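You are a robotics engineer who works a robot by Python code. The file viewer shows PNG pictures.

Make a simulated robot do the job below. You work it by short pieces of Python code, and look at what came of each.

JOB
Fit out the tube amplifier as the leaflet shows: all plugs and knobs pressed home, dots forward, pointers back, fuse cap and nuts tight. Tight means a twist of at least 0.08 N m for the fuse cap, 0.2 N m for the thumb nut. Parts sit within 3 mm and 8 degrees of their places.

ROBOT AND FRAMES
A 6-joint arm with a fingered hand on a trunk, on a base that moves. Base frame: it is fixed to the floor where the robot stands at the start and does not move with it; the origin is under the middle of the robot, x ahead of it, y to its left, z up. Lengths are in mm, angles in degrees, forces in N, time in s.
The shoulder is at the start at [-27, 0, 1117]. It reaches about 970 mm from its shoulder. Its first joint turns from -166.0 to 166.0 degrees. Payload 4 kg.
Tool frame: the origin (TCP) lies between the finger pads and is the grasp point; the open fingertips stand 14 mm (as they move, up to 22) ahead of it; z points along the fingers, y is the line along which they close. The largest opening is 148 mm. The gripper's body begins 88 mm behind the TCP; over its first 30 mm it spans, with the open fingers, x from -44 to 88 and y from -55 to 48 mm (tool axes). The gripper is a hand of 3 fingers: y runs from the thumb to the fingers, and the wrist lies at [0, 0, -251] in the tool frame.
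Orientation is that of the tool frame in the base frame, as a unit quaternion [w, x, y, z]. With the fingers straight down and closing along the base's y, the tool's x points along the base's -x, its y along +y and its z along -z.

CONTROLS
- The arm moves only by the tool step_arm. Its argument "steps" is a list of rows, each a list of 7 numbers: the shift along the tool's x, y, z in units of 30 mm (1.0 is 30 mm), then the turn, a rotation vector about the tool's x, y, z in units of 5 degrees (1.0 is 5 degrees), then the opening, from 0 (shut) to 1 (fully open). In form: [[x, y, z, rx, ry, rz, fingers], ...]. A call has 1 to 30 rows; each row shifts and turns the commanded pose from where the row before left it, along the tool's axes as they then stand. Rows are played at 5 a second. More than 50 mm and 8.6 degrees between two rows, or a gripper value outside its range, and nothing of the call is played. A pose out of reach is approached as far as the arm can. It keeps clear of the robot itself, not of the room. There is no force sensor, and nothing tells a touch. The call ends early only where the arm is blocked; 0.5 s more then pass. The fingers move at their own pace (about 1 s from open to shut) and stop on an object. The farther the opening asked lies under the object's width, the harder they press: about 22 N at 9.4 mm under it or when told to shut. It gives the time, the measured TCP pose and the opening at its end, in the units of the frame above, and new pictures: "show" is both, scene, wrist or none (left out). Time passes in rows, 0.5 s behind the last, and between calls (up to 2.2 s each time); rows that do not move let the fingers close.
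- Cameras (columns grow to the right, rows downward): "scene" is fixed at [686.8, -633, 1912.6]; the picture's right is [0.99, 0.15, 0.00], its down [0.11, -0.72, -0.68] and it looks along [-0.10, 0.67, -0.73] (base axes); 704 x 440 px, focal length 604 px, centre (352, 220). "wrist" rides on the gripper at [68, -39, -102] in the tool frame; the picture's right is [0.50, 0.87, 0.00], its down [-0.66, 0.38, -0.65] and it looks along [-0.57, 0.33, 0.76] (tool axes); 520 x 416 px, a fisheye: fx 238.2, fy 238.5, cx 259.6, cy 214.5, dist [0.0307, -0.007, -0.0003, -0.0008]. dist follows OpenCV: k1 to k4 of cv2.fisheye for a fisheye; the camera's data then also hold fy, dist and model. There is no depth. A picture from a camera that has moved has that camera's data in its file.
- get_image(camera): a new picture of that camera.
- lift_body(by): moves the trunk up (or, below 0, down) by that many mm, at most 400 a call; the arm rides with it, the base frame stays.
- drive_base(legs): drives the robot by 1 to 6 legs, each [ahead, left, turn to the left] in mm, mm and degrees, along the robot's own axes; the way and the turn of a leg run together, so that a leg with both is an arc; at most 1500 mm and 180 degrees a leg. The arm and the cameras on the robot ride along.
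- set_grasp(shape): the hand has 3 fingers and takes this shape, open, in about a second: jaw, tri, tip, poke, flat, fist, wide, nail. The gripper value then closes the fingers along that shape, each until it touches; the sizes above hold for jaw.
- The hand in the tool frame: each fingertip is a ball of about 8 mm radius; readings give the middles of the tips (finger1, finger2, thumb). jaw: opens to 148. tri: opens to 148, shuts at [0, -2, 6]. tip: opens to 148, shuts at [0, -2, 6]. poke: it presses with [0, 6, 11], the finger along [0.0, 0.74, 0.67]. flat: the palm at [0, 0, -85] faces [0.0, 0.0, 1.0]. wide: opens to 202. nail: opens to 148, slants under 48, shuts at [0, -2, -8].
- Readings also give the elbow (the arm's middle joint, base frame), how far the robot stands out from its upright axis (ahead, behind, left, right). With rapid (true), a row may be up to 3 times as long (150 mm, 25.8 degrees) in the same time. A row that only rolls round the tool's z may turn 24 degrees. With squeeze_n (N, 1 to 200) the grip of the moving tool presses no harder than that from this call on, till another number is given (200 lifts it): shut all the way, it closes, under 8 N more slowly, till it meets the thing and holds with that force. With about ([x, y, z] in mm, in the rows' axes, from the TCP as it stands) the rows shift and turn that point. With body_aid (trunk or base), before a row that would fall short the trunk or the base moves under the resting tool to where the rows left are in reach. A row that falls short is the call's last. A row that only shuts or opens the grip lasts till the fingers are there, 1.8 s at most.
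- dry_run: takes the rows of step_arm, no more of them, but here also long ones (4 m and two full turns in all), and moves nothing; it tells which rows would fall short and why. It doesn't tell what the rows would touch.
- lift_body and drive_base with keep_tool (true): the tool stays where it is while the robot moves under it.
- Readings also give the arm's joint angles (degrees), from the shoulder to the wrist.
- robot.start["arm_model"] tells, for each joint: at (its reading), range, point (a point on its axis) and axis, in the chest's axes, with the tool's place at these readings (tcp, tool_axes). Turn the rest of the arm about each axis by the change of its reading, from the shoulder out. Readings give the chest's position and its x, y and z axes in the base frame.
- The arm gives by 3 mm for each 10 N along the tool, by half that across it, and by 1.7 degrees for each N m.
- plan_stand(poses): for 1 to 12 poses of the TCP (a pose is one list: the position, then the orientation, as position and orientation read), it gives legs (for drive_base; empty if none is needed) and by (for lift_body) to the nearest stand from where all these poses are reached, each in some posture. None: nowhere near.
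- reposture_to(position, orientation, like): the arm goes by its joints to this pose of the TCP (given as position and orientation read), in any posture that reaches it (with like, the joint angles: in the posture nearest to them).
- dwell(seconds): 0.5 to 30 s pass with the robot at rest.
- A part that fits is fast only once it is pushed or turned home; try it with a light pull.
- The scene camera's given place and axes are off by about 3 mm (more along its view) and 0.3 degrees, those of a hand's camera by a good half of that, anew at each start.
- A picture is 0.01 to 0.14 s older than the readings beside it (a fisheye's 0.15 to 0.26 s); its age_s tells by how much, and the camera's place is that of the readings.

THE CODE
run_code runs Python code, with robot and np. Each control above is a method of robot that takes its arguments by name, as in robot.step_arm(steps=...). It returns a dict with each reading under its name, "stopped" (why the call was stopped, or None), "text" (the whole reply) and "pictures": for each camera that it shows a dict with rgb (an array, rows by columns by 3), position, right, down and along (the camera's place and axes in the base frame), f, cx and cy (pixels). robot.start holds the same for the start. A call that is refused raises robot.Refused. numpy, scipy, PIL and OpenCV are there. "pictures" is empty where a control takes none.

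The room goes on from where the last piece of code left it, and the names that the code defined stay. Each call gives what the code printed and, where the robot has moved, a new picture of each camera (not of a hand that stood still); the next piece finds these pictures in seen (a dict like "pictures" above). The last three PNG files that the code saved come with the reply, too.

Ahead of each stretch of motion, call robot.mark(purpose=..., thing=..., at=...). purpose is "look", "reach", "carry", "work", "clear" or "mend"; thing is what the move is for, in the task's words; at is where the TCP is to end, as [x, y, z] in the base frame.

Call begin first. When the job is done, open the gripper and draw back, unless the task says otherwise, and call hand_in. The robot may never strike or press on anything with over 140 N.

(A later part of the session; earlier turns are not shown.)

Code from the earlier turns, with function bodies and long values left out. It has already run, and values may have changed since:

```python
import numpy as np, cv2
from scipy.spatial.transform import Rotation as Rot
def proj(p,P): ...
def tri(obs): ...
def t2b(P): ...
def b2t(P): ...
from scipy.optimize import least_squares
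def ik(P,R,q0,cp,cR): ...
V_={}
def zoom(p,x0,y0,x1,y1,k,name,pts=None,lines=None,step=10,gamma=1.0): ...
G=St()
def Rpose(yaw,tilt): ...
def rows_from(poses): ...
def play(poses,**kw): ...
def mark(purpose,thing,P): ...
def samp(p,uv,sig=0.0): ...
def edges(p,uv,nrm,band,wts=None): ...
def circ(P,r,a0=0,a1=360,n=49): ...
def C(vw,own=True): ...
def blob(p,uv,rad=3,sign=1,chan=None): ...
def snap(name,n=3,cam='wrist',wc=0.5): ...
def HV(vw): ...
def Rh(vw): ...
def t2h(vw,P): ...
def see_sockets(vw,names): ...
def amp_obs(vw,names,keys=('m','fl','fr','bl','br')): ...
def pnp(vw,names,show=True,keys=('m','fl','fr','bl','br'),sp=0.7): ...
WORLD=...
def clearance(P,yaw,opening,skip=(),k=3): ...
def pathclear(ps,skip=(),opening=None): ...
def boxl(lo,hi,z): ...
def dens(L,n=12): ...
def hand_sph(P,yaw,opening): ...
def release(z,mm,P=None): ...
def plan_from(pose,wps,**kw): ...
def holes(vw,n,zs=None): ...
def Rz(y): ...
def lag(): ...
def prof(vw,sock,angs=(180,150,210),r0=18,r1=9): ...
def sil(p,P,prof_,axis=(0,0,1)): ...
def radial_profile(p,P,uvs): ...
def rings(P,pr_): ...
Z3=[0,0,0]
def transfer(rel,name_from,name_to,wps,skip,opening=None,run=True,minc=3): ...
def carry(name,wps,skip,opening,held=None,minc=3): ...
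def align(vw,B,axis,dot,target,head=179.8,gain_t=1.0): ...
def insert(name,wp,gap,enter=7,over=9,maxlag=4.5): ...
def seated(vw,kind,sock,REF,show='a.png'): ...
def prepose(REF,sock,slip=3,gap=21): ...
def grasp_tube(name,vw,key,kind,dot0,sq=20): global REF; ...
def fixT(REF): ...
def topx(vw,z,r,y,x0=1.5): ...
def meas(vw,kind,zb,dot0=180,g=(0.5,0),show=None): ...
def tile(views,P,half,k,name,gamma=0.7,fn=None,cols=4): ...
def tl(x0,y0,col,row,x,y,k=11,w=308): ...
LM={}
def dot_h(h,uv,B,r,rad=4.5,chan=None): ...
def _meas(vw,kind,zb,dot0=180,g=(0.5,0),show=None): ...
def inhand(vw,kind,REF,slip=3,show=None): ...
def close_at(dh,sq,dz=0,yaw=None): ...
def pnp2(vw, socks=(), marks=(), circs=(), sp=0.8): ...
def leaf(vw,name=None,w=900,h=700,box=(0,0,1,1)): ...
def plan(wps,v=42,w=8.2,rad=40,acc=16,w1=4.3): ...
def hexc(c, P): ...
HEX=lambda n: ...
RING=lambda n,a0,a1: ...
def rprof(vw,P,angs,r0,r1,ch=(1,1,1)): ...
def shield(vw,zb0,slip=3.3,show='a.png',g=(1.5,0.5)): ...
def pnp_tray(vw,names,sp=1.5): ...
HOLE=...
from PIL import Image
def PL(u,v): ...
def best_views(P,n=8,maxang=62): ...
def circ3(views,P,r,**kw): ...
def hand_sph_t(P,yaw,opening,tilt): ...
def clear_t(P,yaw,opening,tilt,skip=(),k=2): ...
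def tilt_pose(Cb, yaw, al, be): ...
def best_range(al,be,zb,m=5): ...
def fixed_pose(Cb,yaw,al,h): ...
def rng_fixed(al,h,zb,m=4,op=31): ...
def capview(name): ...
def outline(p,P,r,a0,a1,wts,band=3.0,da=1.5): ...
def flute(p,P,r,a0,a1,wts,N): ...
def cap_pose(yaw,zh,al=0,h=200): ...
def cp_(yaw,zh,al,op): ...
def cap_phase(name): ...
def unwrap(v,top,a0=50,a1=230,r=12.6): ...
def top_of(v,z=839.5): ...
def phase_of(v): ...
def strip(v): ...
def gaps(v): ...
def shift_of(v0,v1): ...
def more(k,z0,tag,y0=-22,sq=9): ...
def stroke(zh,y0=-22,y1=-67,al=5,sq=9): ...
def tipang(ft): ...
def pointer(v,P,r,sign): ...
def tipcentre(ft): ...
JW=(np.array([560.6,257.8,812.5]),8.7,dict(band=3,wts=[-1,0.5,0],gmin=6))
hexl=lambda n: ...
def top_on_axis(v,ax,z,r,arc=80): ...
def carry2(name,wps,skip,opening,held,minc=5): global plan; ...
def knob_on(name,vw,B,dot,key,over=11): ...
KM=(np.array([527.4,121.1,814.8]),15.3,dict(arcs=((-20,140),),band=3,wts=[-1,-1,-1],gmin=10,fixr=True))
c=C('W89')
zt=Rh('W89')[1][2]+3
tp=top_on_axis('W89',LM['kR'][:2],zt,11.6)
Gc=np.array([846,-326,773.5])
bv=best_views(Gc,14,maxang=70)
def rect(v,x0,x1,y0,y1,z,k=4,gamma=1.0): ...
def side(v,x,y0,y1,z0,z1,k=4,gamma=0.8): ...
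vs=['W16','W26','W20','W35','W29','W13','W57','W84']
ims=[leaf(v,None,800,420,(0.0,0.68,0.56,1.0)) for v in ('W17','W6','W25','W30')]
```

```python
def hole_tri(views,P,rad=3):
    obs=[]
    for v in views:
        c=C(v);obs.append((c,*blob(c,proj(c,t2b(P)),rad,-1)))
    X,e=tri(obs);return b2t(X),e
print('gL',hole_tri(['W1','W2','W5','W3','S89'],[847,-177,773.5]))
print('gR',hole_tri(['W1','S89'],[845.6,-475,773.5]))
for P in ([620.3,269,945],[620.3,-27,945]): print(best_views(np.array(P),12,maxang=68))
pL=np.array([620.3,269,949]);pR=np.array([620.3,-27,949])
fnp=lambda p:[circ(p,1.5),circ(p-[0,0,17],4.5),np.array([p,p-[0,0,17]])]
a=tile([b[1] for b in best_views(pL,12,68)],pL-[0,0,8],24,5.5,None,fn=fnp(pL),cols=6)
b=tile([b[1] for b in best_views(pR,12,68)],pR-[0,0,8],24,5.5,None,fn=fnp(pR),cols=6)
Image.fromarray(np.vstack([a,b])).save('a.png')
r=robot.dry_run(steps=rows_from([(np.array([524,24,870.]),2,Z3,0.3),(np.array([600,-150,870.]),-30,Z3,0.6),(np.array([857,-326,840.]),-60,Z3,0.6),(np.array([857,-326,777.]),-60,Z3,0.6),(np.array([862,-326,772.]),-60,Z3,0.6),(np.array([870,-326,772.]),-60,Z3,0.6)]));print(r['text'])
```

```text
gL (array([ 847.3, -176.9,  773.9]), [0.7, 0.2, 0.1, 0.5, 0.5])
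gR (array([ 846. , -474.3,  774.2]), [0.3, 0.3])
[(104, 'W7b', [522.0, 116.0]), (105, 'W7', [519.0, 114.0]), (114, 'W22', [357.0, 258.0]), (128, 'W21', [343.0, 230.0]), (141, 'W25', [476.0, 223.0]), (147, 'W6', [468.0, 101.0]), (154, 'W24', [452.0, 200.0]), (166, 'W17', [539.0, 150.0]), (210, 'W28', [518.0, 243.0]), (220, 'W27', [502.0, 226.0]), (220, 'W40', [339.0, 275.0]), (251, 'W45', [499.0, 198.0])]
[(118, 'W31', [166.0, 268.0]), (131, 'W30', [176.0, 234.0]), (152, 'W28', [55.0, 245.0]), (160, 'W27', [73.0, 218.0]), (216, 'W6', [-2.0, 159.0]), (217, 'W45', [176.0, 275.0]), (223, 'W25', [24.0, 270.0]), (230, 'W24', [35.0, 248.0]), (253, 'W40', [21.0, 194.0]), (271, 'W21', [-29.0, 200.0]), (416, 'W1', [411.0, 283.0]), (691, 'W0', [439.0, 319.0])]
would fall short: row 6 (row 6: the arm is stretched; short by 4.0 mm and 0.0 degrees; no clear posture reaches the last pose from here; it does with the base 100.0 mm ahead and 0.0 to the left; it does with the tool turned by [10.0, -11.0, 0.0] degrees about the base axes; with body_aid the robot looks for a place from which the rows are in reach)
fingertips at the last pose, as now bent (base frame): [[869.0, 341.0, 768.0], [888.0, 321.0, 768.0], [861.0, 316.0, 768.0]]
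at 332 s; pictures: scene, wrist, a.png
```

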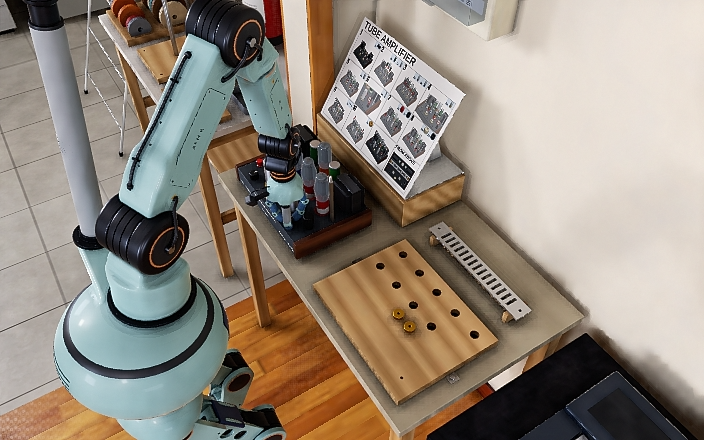

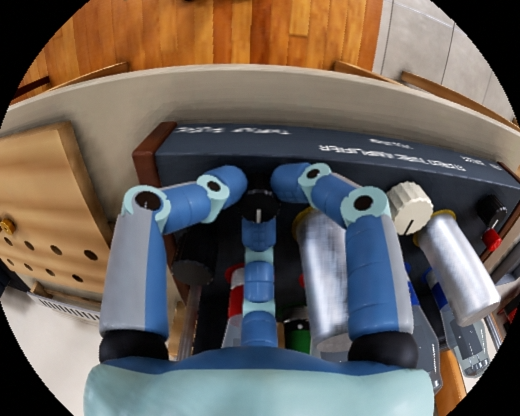

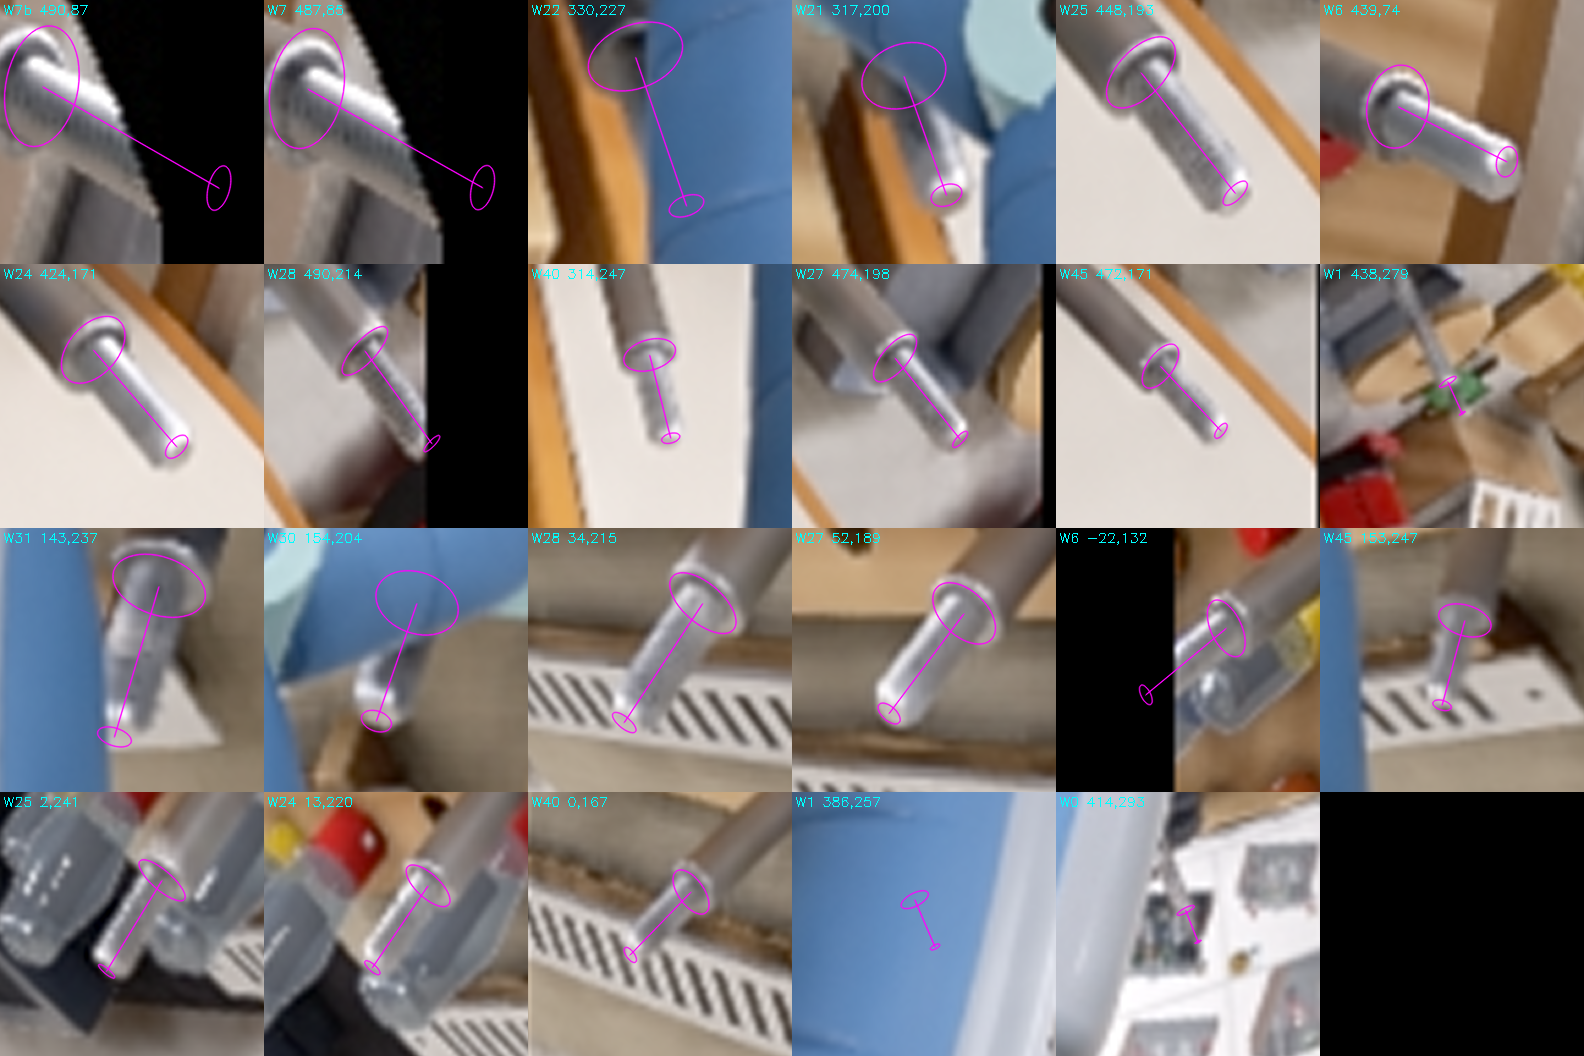

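```python
def post_obs(v,P,zs,r):
    c=C(v);o=b2t(c['position']);d=np.array(P[:2])-o[:2];d/=np.linalg.norm(d);n=np.array([-d[1],d[0]])
    t=np.arange(-r-3.0,r+3.01,0.1);Q=np.stack([P[0]+n[0]*t[None,:]+0*zs[:,None],P[1]+n[1]*t[None,:]+0*zs[:,None],zs[:,None]+0*t[None,:]],-1)
    S=samp(c,proj(c,t2b(Q))).mean(0);g=np.linalg.norm(S[6:]-S[:-6],axis=1);tt=t[3:-3];es=[]
    for s in(-1,1):
        m=np.abs(tt-s*r)<1.5;w=np.maximum(g[m]-0.6*g[m].max(),0);es.append((w@tt[m])/w.sum())
    return n,np.mean(es),(es[1]-es[0])/2
for P,vs in ((pL,['W25','W24','W6','W40','W27','W45','W28','W21']),(pR,['W31','W28','W27','W45','W25','W24','W40'])):
    for zs,r in ((np.arange(938,945.),2.8),(np.arange(905,922.),4.6)):
        A=[];b=[];out=[]
        for v in vs:
            n,m,hw=post_obs(v,P,zs,r);out.append((v,round(float(np.degrees(np.arctan2(n[1],n[0])))),round(m,2),round(hw,2)))
            if abs(hw-r)<0.6: A.append(n);b.append(m)
        x=least_squares(lambda x:np.array(A)@x-b,[0,0],loss='soft_l1',f_scale=0.3).x
        print(np.round(P[:2]+x,2),out)
r=G.r;cp=np.array(r['chest position']);cR=np.array(r['chest axes']).T
for x in (800,840,850,857,862):
    print(x,ik(t2b([x,-326,777]),Rpose(-60,Z3),[15,70,0,40,0,60,-20],cp,cR))
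```

```text
[620.9 268.8] [('W25', 141, np.float64(-0.88), np.float64(2.32)), ('W24', 141, np.float64(-0.91), np.float64(2.37)), ('W6', 170, np.float64(-0.77), np.float64(2.65)), ('W40', 131, np.float64(-0.45), np.float64(2.99)), ('W27', 157, np.float64(-0.49), np.float64(2.91)), ('W45', 142, np.float64(-0.6), np.float64(2.87)), ('W28', 156, np.float64(-0.22), np.float64(2.51)), ('W21', 123, np.float64(-0.46), np.float64(2.44))]
[620.8 268.9] [('W25', 141, np.float64(0.41), np.float64(5.62)), ('W24', 141, np.float64(0.42), np.float64(5.65)), ('W6', 170, np.float64(-1.18), np.float64(4.68)), ('W40', 131, np.float64(-0.46), np.float64(4.76)), ('W27', 157, np.float64(-0.15), np.float64(4.89)), ('W45', 142, np.float64(-0.56), np.float64(4.89)), ('W28', 156, np.float64(-0.2), np.float64(4.77)), ('W21', 123, np.float64(-0.45), np.float64(5.46))]
[620.7 -27.7] [('W31', 54, np.float64(-0.14), np.float64(2.87)), ('W28', 35, np.float64(0.21), np.float64(2.94)), ('W27', 36, np.float64(-0.43), np.float64(2.5)), ('W45', 49, np.float64(-0.4), np.float64(2.8)), ('W25', 22, np.float64(-0.04), np.float64(3.1)), ('W24', 22, np.float64(0.44), np.float64(2.91)), ('W40', 39, np.float64(-0.35), np.float64(2.77))]
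[620.3 -26.7] [('W31', 54, np.float64(0.66), np.float64(4.11)), ('W28', 35, np.float64(0.28), np.float64(4.83)), ('W27', 36, np.float64(0.24), np.float64(4.74)), ('W45', 49, np.float64(-0.46), np.float64(4.89)), ('W25', 22, np.float64(0.51), np.float64(5.26)), ('W24', 22, np.float64(0.1), np.float64(4.81)), ('W40', 39, np.float64(-0.11), np.float64(4.88))]
800 (array([ 17.1,  61.1,   0. ,  60.6,   3. ,  50.7, -19. ]), np.float64(3.029813792754696e-13))
840 (array([ 16.1,  69.2,   0. ,  42.8,   2.5,  60.4, -17.4]), np.float64(2.192973176759643e-09))
850 (array([ 15.9,  72.1,   0. ,  36.5,   2.4,  63.8, -17. ]), np.float64(1.9164701154046576e-13))
857 (array([ 15.7,  74.7,   0. ,  30.8,   2.3,  66.8, -16.7]), np.float64(6.916200209535479e-11))
862 (array([ 15.6,  77.3,   0. ,  25.4,   2.3,  69.6, -16.5]), np.float64(1.369509522250339e-12))
at 332 s; pictures: none, as the robot has not moved
```

```python
PL_=np.array([620.9,268.9]);PR_=np.array([620.2,-27.1])
rel=[(np.r_[G.P[:2]-[0,0.3],814],G.yaw,G.tilt,0.0)]+release(815,32)[:1]
tgt=np.array([855.5,-323.4,779])
wps=[dict(P=[523,25,866],rad=20),dict(P=[525,-70,872],yaw=-12,rad=40),dict(P=[680,-225,865],yaw=-42,open=92,rad=70),dict(P=[835,-318,835],yaw=-60.2,rad=20),dict(P=[*tgt[:2],818],v=18,rad=14),dict(P=tgt,v=11)]
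ps=plan_from(rel[-1],wps)
for p in ps: print(np.round(p[0]),round(p[1]),round(p[3]*148),clearance(p[0],p[1],p[3]*148,('tray','kRp','guard'),1))
transfer(rel,'black knob','guard',wps,('tray','kRp','guard'),minc=7)
play([(G.P,G.yaw,G.tilt,G.open)]) if False else None
w=snap('W90');c=C('W90')
```

```text
[524.  26. 828.] 2 32 [(14.2, 'redB')]
[523.  24. 856.] 2 32 [(16.6, 'shB')]
[524.  -3. 868.] -2 32 [(18.9, 'capP')]
[524. -31. 870.] -6 32 [(21.5, 'capP')]
[528. -56. 871.] -10 33 [(34.5, 'capP')]
[539. -80. 871.] -14 37 [(38.1, 'capP')]
[ 560. -105.  870.] -19 46 [(46.3, 'capP')]
[ 587. -132.  869.] -24 56 [(46.4, 'postR')]
[ 616. -161.  868.] -30 67 [(59.6, 'postR')]
[ 644. -189.  866.] -35 78 [(89.2, 'trR')]
[ 674. -215.  864.] -40 86 [(96.2, 'stand')]
[ 706. -239.  859.] -45 90 [(86.5, 'stand')]
[ 739. -261.  854.] -49 92 [(93.5, 'stand')]
[ 773. -281.  847.] -53 92 [(111.5, 'stand')]
[ 807. -301.  840.] -57 92 [(131.3, 'stand')]
[ 835. -317.  833.] -60 92 [(146.9, 'stand')]
[ 850. -322.  822.] -60 92 [(151.0, 'stand')]
[ 855. -323.  810.] -60 92 [(145.2, 'stand')]
[ 856. -323.  799.] -60 92 [(139.6, 'stand')]
[ 856. -323.  788.] -60 92 [(134.6, 'stand')]
[ 856. -323.  779.] -60 92 [(130.6, 'stand')]
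21 rows, clearance (17.0, 'capP', [523.0, 6.0, 864.0])
t 333.2 cmd [523.9  26.  815. ] 1.8 | meas [526.3  23.8 815.1] 2.11 tilt [-0.22, -0.12] | err [ 2.3 -2.2  0.1] w 29.0 J [-24.0, 30.0, 0.0, 128.4, -14.3, 14.6, -24.7] 
t 337.8 cmd [ 855.5 -323.4  779. ] -60.2 | meas [ 857.  -324.3  778.3] -59.77 tilt [-0.26, 0.01] | err [ 1.5 -0.9 -0.7] w 92.1 J [15.6, 73.3, 0.0, 33.2, 2.2, 65.6, -16.9] 
W90 meas-cmd [ 1.7 -1.3  0.2]
at 338 s; pictures: scene, wrist
```

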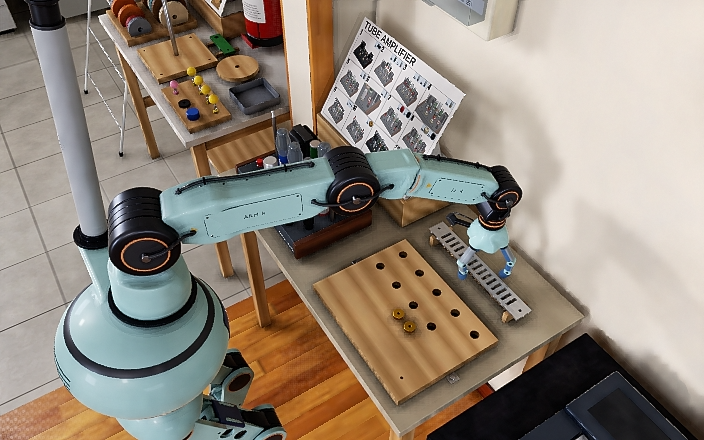

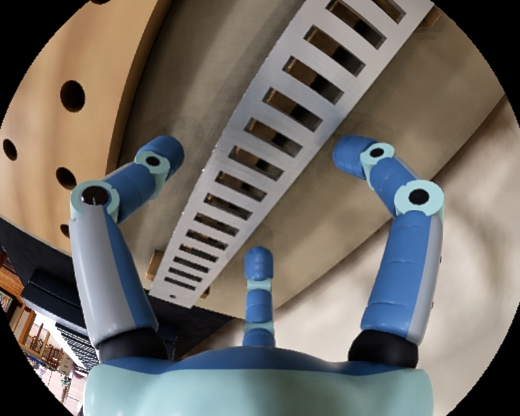

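```python
print(G.r['fingertips'])
c=C('W90');print({k:np.round(proj(c,t2b(v))).tolist() for k,v in HOLE.items()})
pnp_tray('W90',['b2','b3','f3'])
print(hole_tri(['W90','W1','S89'],[846,-474.3,774.2],2.5))
Image.fromarray(np.vstack([rect('W90',805,885,-510,-140,z,3.6) for z in (772,774,776)]+[rect('W5',805,885,-510,-140,774,3.6)])).save('a.png')
```

```text
[[45.9, 26.0, 6.3], [-46.3, 27.3, 5.8], [0.3, -54.2, 6.0]]
{'f0': [80.0, -111.0], 'f1': [29.0, -23.0], 'f2': [8.0, 73.0], 'f3': [9.0, 152.0], 'f4': [19.0, 207.0], 'b0': [170.0, -117.0], 'b1': [104.0, -15.0], 'b2': [72.0, 98.0], 'b3': [66.0, 181.0], 'b4': [69.0, 234.0]}
pnp W90 res px [0.1, 0.06, 0.16] hand [ 858.8 -323.5  781.5] -cmd [ 3.3 -0.1  2.5]
(array([ 846.6, -474. ,  772.9]), [0.8, 0.8, 0.1])
at 338 s; pictures: a.png
```

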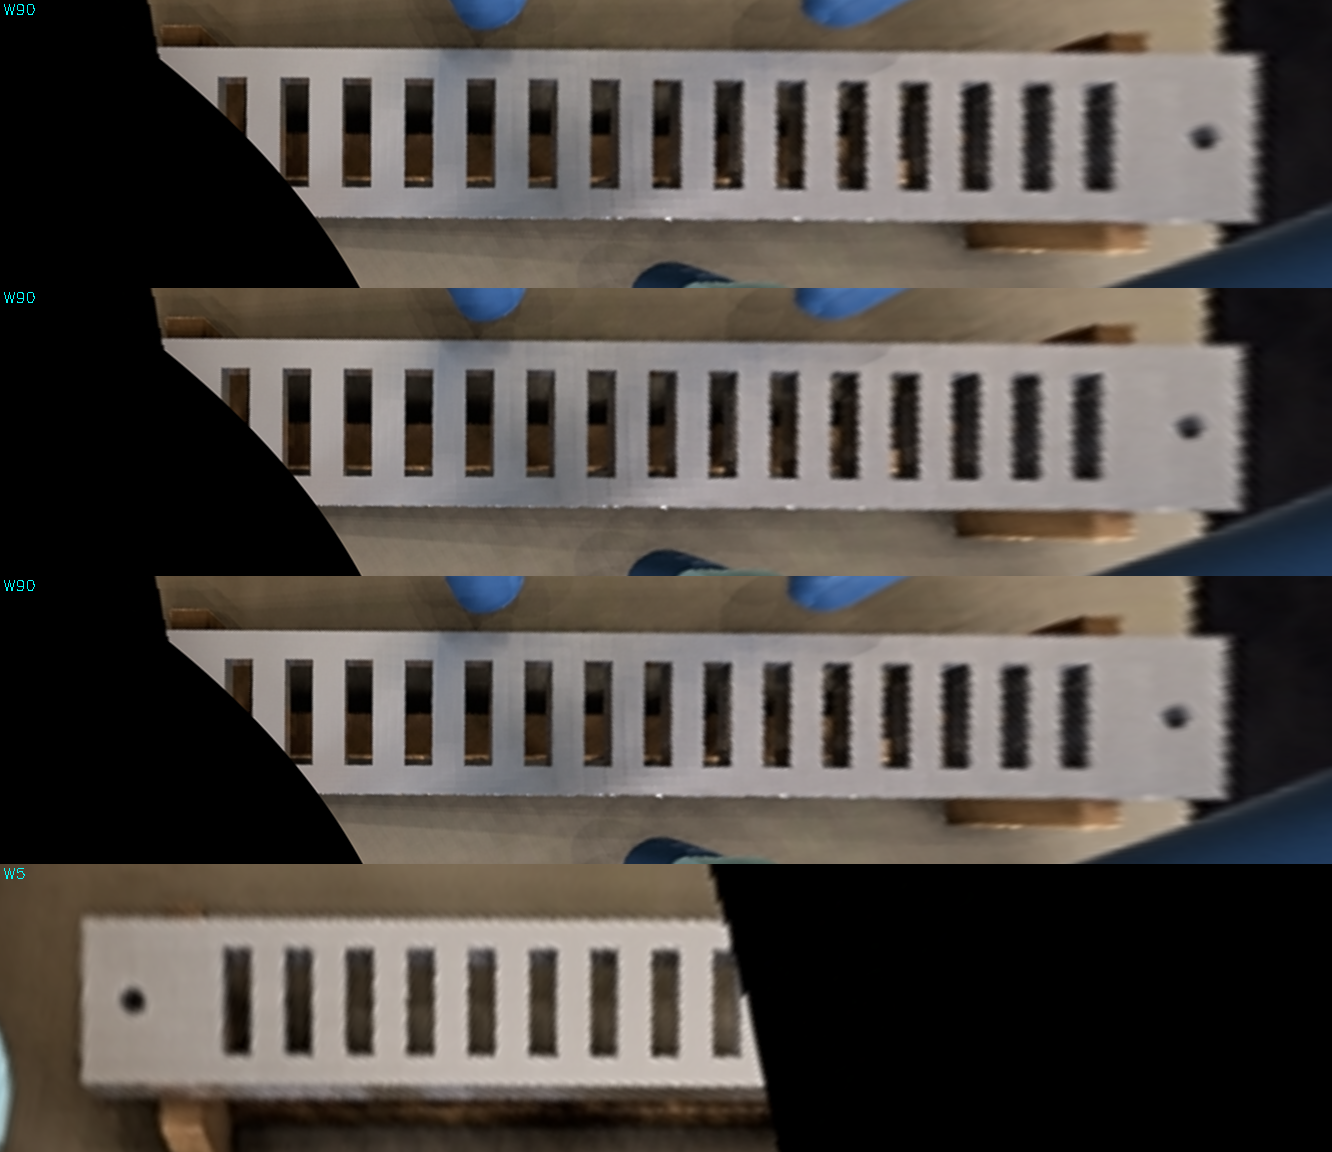

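```python
def plate_model():
    P=[];N=[];K=[]
    for k in range(-7,8):
        for s in(-1,1):
            for u in(-11,-4,4,11): P.append([u,17*k+4*s,0]);N.append([0,s,0]);K.append(0)
            P.append([15*s,17*k,0]);N.append([s,0,0]);K.append(1)
    return np.array(P,float),np.array(N,float),np.array(K)
PM,PN,PK=plate_model()
def plate_pose(x): return Rot.from_rotvec(np.radians([x[3],x[4],0]))*Rz(x[5]),np.array(x[:3])
def plate_fit(c,x0,bands=(4,2.5,1.5,1.2),verbose=True):
    x=np.r_[x0[:6],0,0].astype(float)
    for band in bands:
        R,t=plate_pose(x);uv=proj(c,t2b(R.apply(PM)+t));dn=proj(c,t2b(R.apply(PM+PN*0.5)+t))-uv
        tg=proj(c,t2b(R.apply(PM+np.cross(PN,[0,0,1])*0.5)+t))-uv;n=np.stack([tg[:,1],-tg[:,0]],1);n/=np.linalg.norm(n,axis=1)[:,None];sc=(n*dn).sum(1)*2;n*=np.sign(sc)[:,None];sc=abs(sc)
        ins=(uv[:,0]>6)&(uv[:,0]<514)&(uv[:,1]>6)&(uv[:,1]<340)&(np.hypot(uv[:,0]-260,uv[:,1]-214)<280)&(sc>0.28)
        E,g=edges(c,np.clip(uv,5,[514,410]),n,band,[1,1,1]);ok=ins&(g>25)
        def f(x):
            R,t=plate_pose(x);Q=PM+PN*np.where(PK==0,x[6],x[7])[:,None]
            return np.r_[((proj(c,t2b(R.apply(Q)+t))-E)*n).sum(1)[ok],x[6:]*0.5]
        o=least_squares(f,x,loss='cauchy',f_scale=0.25);x=o.x
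    if verbose: print('plate',np.round(x,2).tolist(),'n',ok.sum(),'med res',np.round(np.median(abs(o.fun)),2))
    return x
def plate_lines(x):
    R,t=plate_pose(x);L=[np.array([[u,v,0] for v in np.linspace(-162,162,40)]) for u in(-23,23)]+[circ([0,s*148,0],3.5) for s in(-1,1)]
    L+=[np.array([[-15,17*k-4,0],[15,17*k-4,0],[15,17*k+4,0],[-15,17*k+4,0],[-15,17*k-4,0]]) for k in range(-7,8)]
    return [R.apply(l)+t for l in L]
xt=plate_fit(C('W90'),[847,-325.3,773.4,0,0,-0.25])
x0=np.r_[t2h('W90',xt[:3]),0,0,xt[5]+59.77]
xh=plate_fit(HV('W90'),x0);print('centre across/along (hand axes turned to table)',Rz(-60).apply(xh[:3]))
zoom(HV('W90'),120,0,450,330,3,'a.png',lines=plate_lines(xh))
```

```text
plate [847.34, -324.21, 773.5, 0.2, 0.08, -0.32, -0.11, -0.08] n 142 med res 0.09
plate [-5.2, -10.18, -8.03, 0.12, 0.34, 59.4, -0.11, -0.08] n 142 med res 0.09
centre across/along (hand axes turned to table) [-11.4  -0.6  -8. ]
at 338 s; pictures: a.png
```

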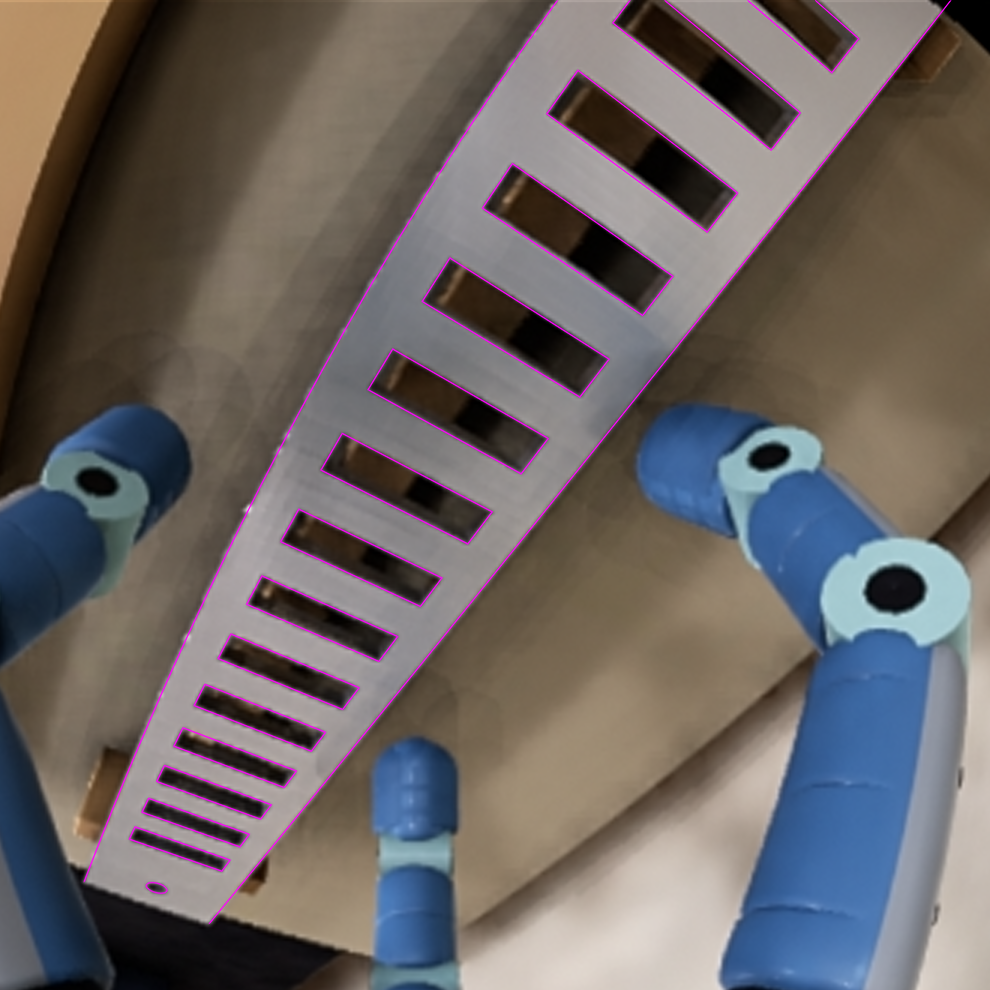

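```python
P1=G.P+[-1.3,-0.6,-2.8]
mark('reach','guard',P1)
r=play([(P1,-60.4,Z3,80/148),(P1,-60.4,Z3,0.0),(P1,-60.4,Z3,0.0)],squeeze_n=16);print(r['fingertips'])
w=snap('W91',wc=0)
xh=plate_fit(HV('W91'),xh+np.r_[0.2,1.4,2.8+1.0,0,0,0.2,0,0],bands=(6,4,2.5,1.5,1.2));print(Rz(-60).apply(xh[:3]))
zoom(HV('W91'),120,0,450,330,3,'a.png',lines=plate_lines(xh))
```

```text
t 339.8 cmd [ 854.2 -324.   776.2] -60.4 | meas [ 858.3 -324.7  776.6] -60.13 tilt [-0.26, 0.01] | err [ 4.1 -0.7  0.4] w 59.2 J [15.6, 73.6, 0.0, 33.1, 2.2, 65.4, -16.4] 
[[29.3, 17.2, 7.4], [-34.7, 20.5, 6.3], [-0.1, -41.3, 5.8]]
W91 meas-cmd [ 3.4 -1.4 -0.1]
plate [-5.37, -9.92, -1.3, 0.13, 0.33, 60.01, -0.1, -0.1] n 140 med res 0.08
[-11.3  -0.3  -1.3]
at 340 s; pictures: scene, wrist, a.png
```

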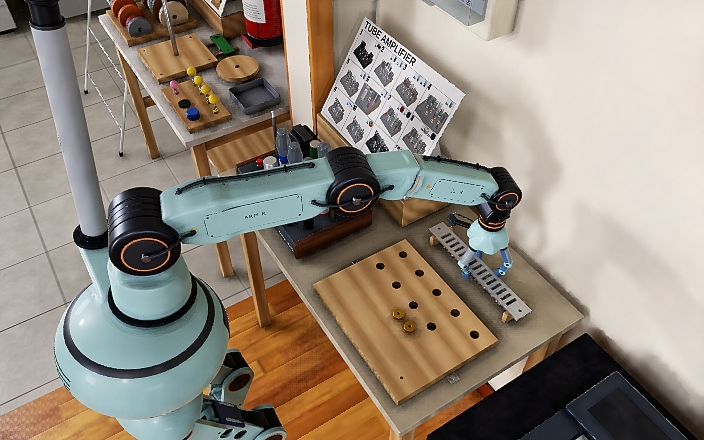

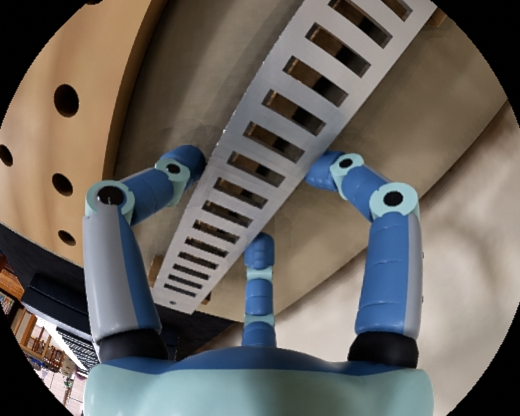

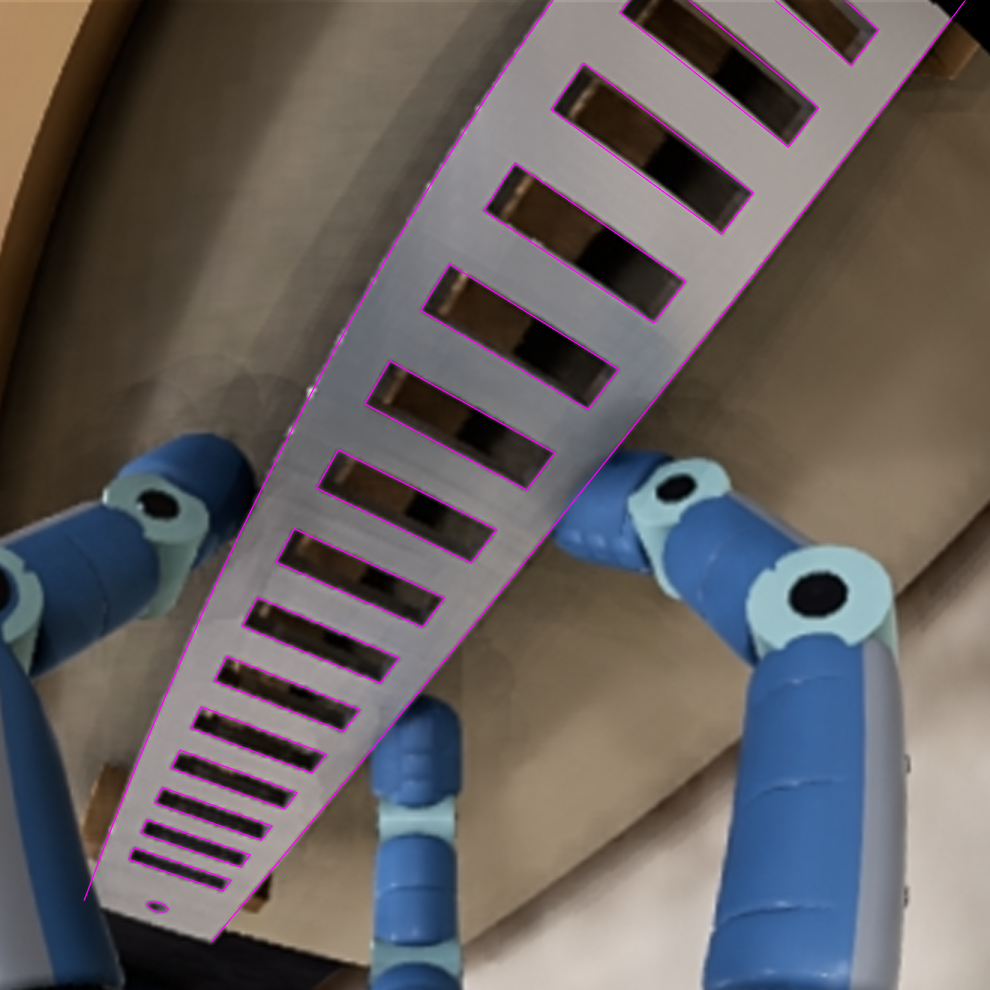

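```python
P1=G.P+[-1.0,-0.3,3.5]
mark('mend','guard',P1)
r=play([(G.P,G.yaw,Z3,76/148),(P1,G.yaw,Z3,76/148),(P1,G.yaw,Z3,76/148),(P1,G.yaw,Z3,76/148)],squeeze_n=14);print(r['fingertips'])
w=snap('W92',wc=0)
xh=plate_fit(HV('W92'),xh+np.r_[0.3,0.9,-3.5,0,0,0,0,0],bands=(6,4,2.5,1.5,1.2));print(Rz(-60).apply(xh[:3]))
zoom(HV('W92'),120,0,450,330,3,'a.png',lines=plate_lines(xh))
```

```text
t 341.6 cmd [ 853.2 -324.3  779.7] -60.4 | meas [ 857.  -323.9  780.3] -60.13 tilt [-0.26, 0.01] | err [3.8 0.4 0.6] w 76.4 J [15.7, 72.8, 0.0, 34.2, 2.2, 65.2, -16.5] 
[[39.4, 22.9, 5.8], [-40.7, 23.3, 6.4], [0.1, -46.1, 6.5]]
W92 meas-cmd [ 2.9 -0.5  0.5]
plate [-5.4, -9.42, -5.11, 0.23, 0.29, 60.14, -0.09, -0.1] n 140 med res 0.09
[-10.9  -0.   -5.1]
at 342 s; pictures: scene, wrist, a.png
```

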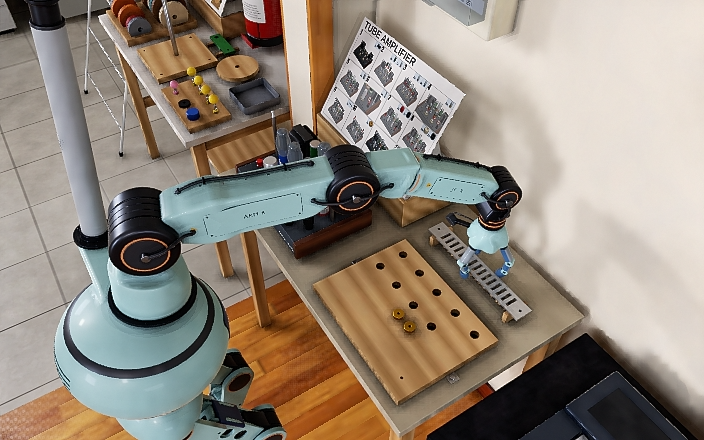

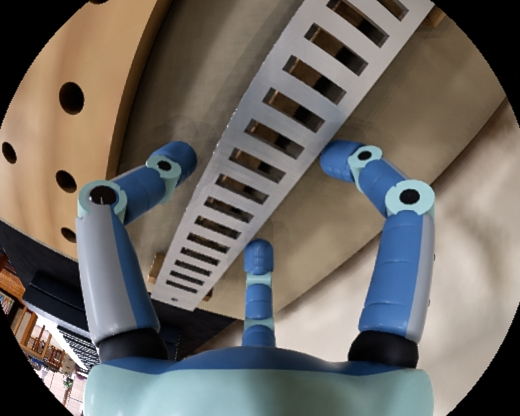

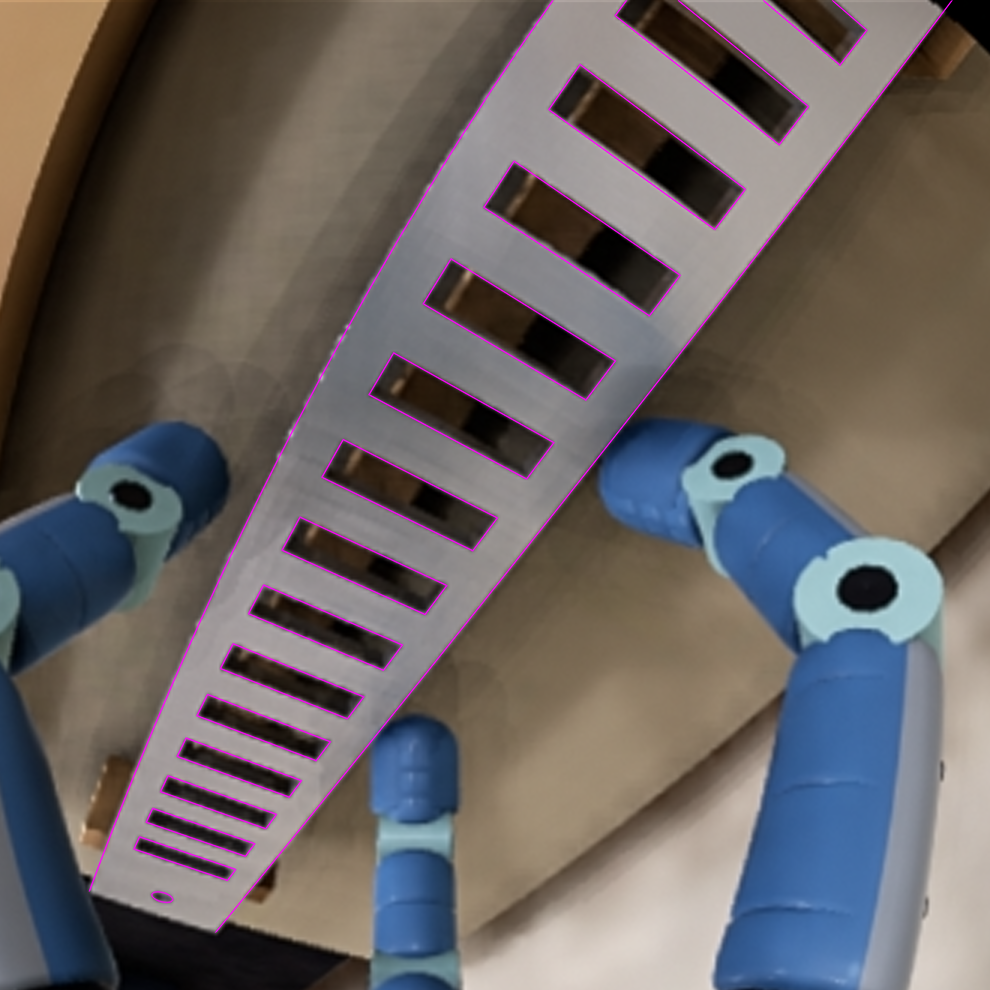

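```python
mark('reach','guard',G.P)
r=play([(G.P,G.yaw,Z3,0.0),(G.P,G.yaw,Z3,0.0)],squeeze_n=14);print(r['fingertips'])
w=snap('W93',wc=0)
xh=plate_fit(HV('W93'),xh,bands=(6,4,2.5,1.5,1.2));print(Rz(-60).apply(xh[:3]))
zoom(HV('W93'),120,0,450,330,3,'a.png',lines=plate_lines(xh))
```

```text
t 343.1 cmd [ 853.2 -324.3  779.7] -60.4 | meas [ 857.1 -324.   780.2] -60.13 tilt [-0.26, 0.01] | err [3.9 0.3 0.5] w 58.4 J [15.7, 72.8, 0.0, 34.2, 2.2, 65.2, -16.5] 
[[31.6, 19.2, 5.3], [-27.7, 18.6, 5.6], [0.7, -41.2, 5.8]]
W93 meas-cmd [ 3.  -0.6  0.4]
plate [-5.84, -10.25, -4.88, 0.11, 0.33, 59.91, -0.11, -0.09] n 140 med res 0.1
[-11.8  -0.1  -4.9]
at 343 s; pictures: scene, wrist, a.png
```

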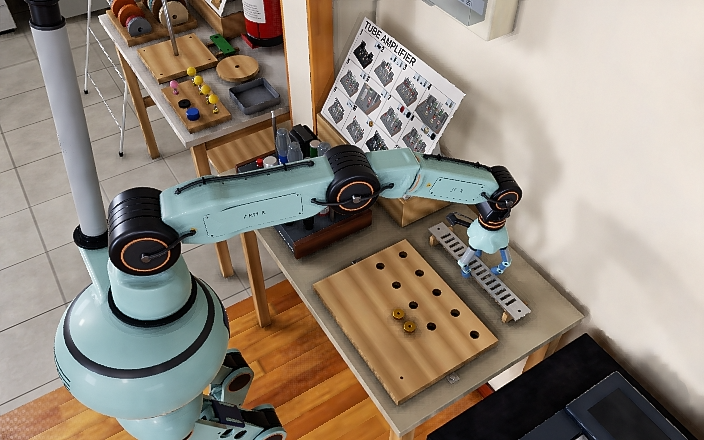

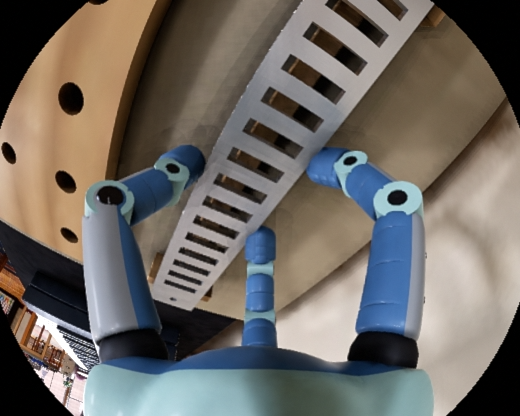

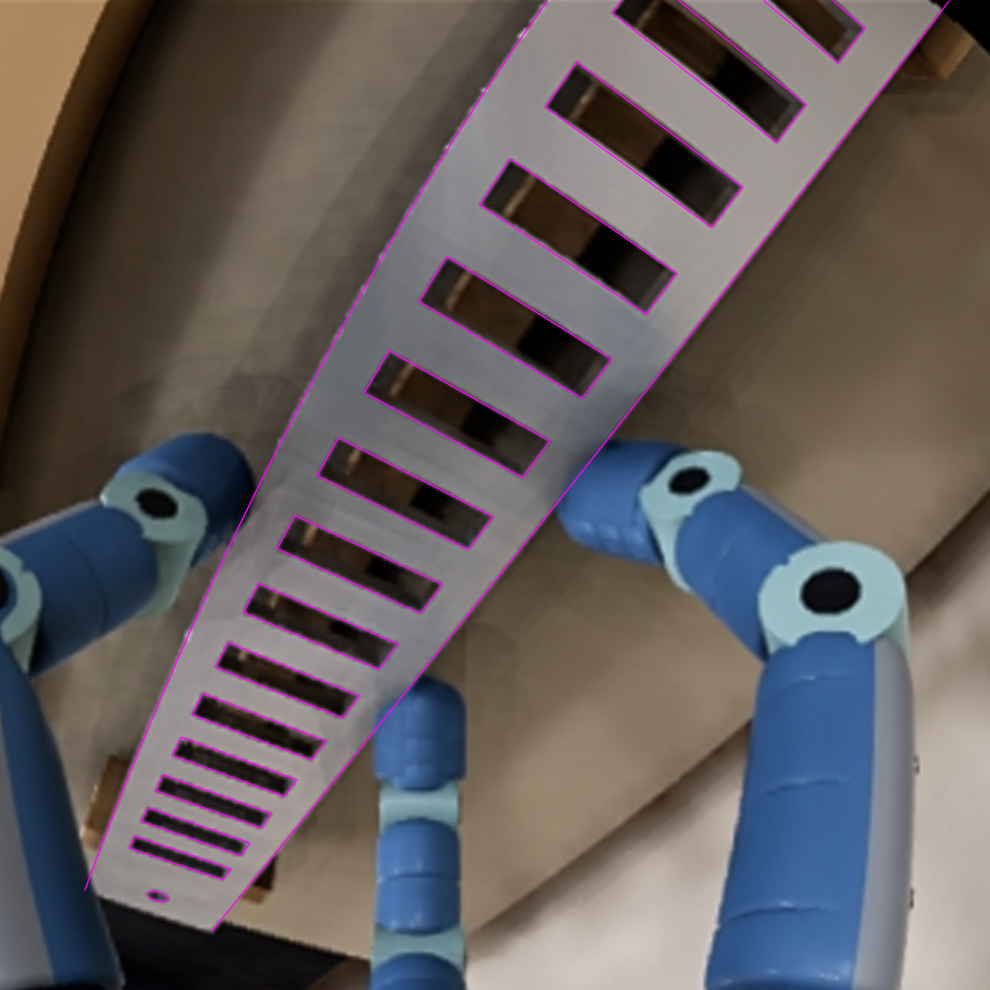

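```python
mark('carry','guard',[631,121,965])
P0=G.P.copy()
r=play([(P0+[0,0,4],G.yaw,Z3,0),(P0+[-0.5,0,10],G.yaw,Z3,0),(P0+[-1,0,15],G.yaw,Z3,0)]);print(r['fingertips'])
w=snap('W94',wc=0)
xh=plate_fit(HV('W94'),xh,bands=(6,4,2.5,1.5,1.2));print(Rz(-60).apply(xh[:3]))
zoom(HV('W94'),120,0,450,330,3,'a.png',lines=plate_lines(xh))
```

```text
t 344.1 cmd [ 852.2 -324.3  794.7] -60.4 | meas [ 854.6 -324.4  794.5] -60.13 tilt [-0.21, -0.09] | err [ 2.4 -0.1 -0.2] w 52.4 J [15.7, 70.5, 0.0, 36.5, 2.2, 65.1, -16.5] 
[[17.8, 16.1, 2.1], [-16.5, 16.0, 1.9], [0.4, -40.2, 6.7]]
W94 meas-cmd [ 3.  -0.9  0.4]
plate [-6.33, -10.84, -3.88, 1.99, -0.46, 60.14, -0.08, -0.09] n 138 med res 0.1
[-12.6   0.1  -3.9]
at 344 s; pictures: scene, wrist, a.png
```

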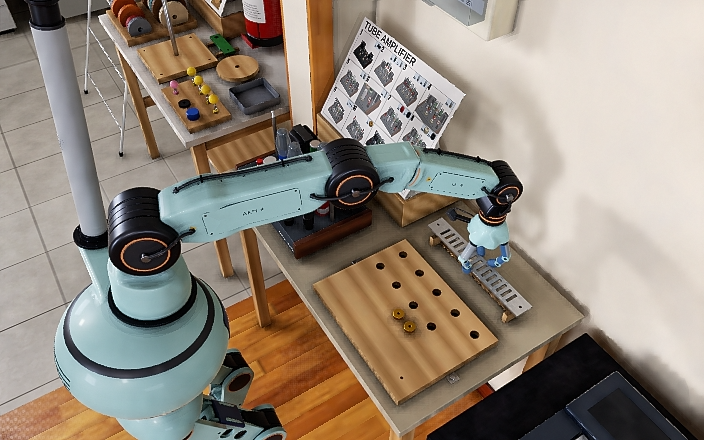

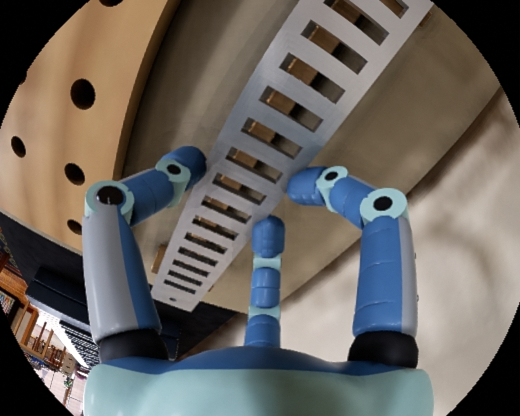

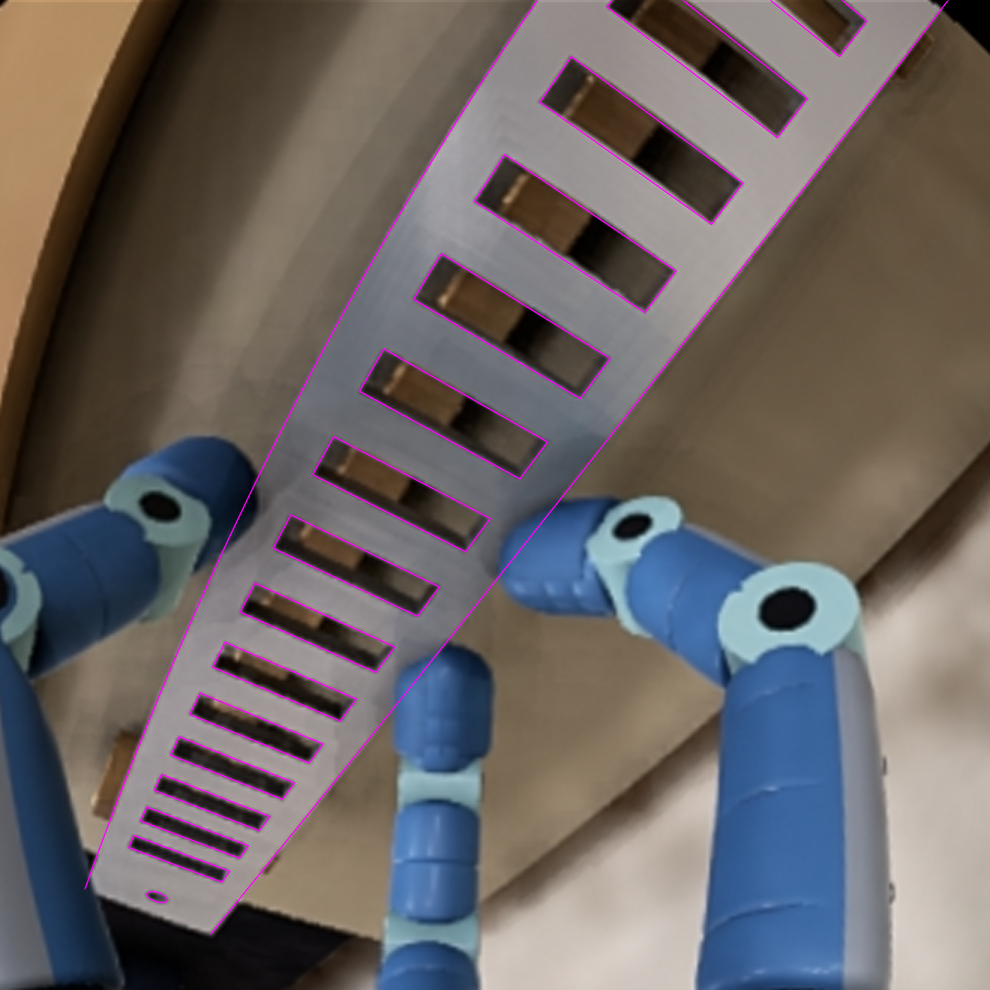

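```python
w=snap('W95',n=1,wc=0)
x95=plate_fit(HV('W95'),xh,bands=(6,4,2.5,1.5,1.2));print(Rz(-60).apply(x95[:3]))
g=robot.get_image(camera='wrist');print(g['text'][:600])
Image.fromarray(np.hstack([zoom(HV(v),140,110,360,300,3.6,None) for v in ('W94','W95')])).save('a.png')
```

```text
W95 meas-cmd [ 3.  -0.9  0.4]
plate [-6.33, -10.84, -3.89, 2.01, -0.47, 60.14, -0.08, -0.09] n 138 med res 0.1
[-12.6   0.1  -3.9]
taken
at 344 s; pictures: a.png
```

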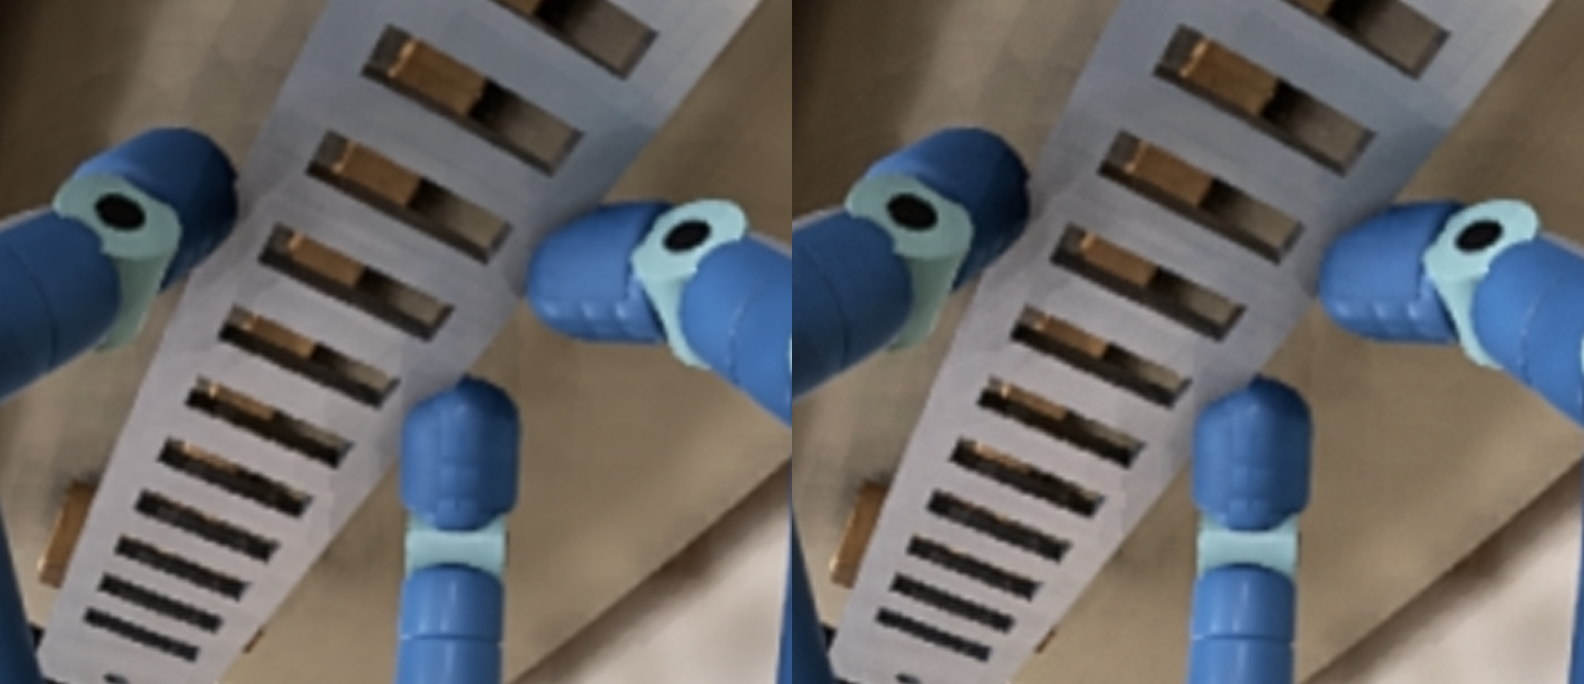

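```python
Pd=np.r_[P0[:2]+[1.2,0],778.6];Pg=Pd+[-1.8,0,0.2]
mark('mend','guard',Pg)
r=play([(Pd+[0,0,8],G.yaw,Z3,0),(Pd+[0,0,2.5],G.yaw,Z3,0),(Pd,G.yaw,Z3,0),(Pd,G.yaw,Z3,74/148),(Pg,G.yaw,Z3,74/148),(Pg,G.yaw,Z3,55/148),(Pg,G.yaw,Z3,55/148),(Pg,G.yaw,Z3,55/148)],squeeze_n=14);print(r['fingertips'])
w=snap('W96',wc=0)
xh=plate_fit(HV('W96'),np.r_[-4.6,-8.2,-4.3,0.1,0.3,60,0,0],bands=(6,4,2.5,1.5,1.2));print(Rz(-60).apply(xh[:3]))
zoom(HV('W96'),120,0,450,330,3,'a.png',lines=plate_lines(xh))
```

```text
t 347.4 cmd [ 852.6 -324.3  778.8] -60.4 | meas [ 855.2 -324.   779.5] -60.13 tilt [-0.26, 0.01] | err [2.6 0.3 0.7] w 56.4 J [15.7, 72.7, 0.0, 34.5, 2.2, 64.9, -16.5] 
[[25.6, 18.3, 4.7], [-26.0, 17.4, 4.6], [0.4, -40.2, 6.7]]
W96 meas-cmd [ 2.7 -1.   0.7]
plate [-5.98, -9.19, -3.34, 0.83, -0.07, 60.05, -0.09, -0.08] n 139 med res 0.09
[-11.    0.6  -3.3]
at 347 s; pictures: scene, wrist, a.png
```

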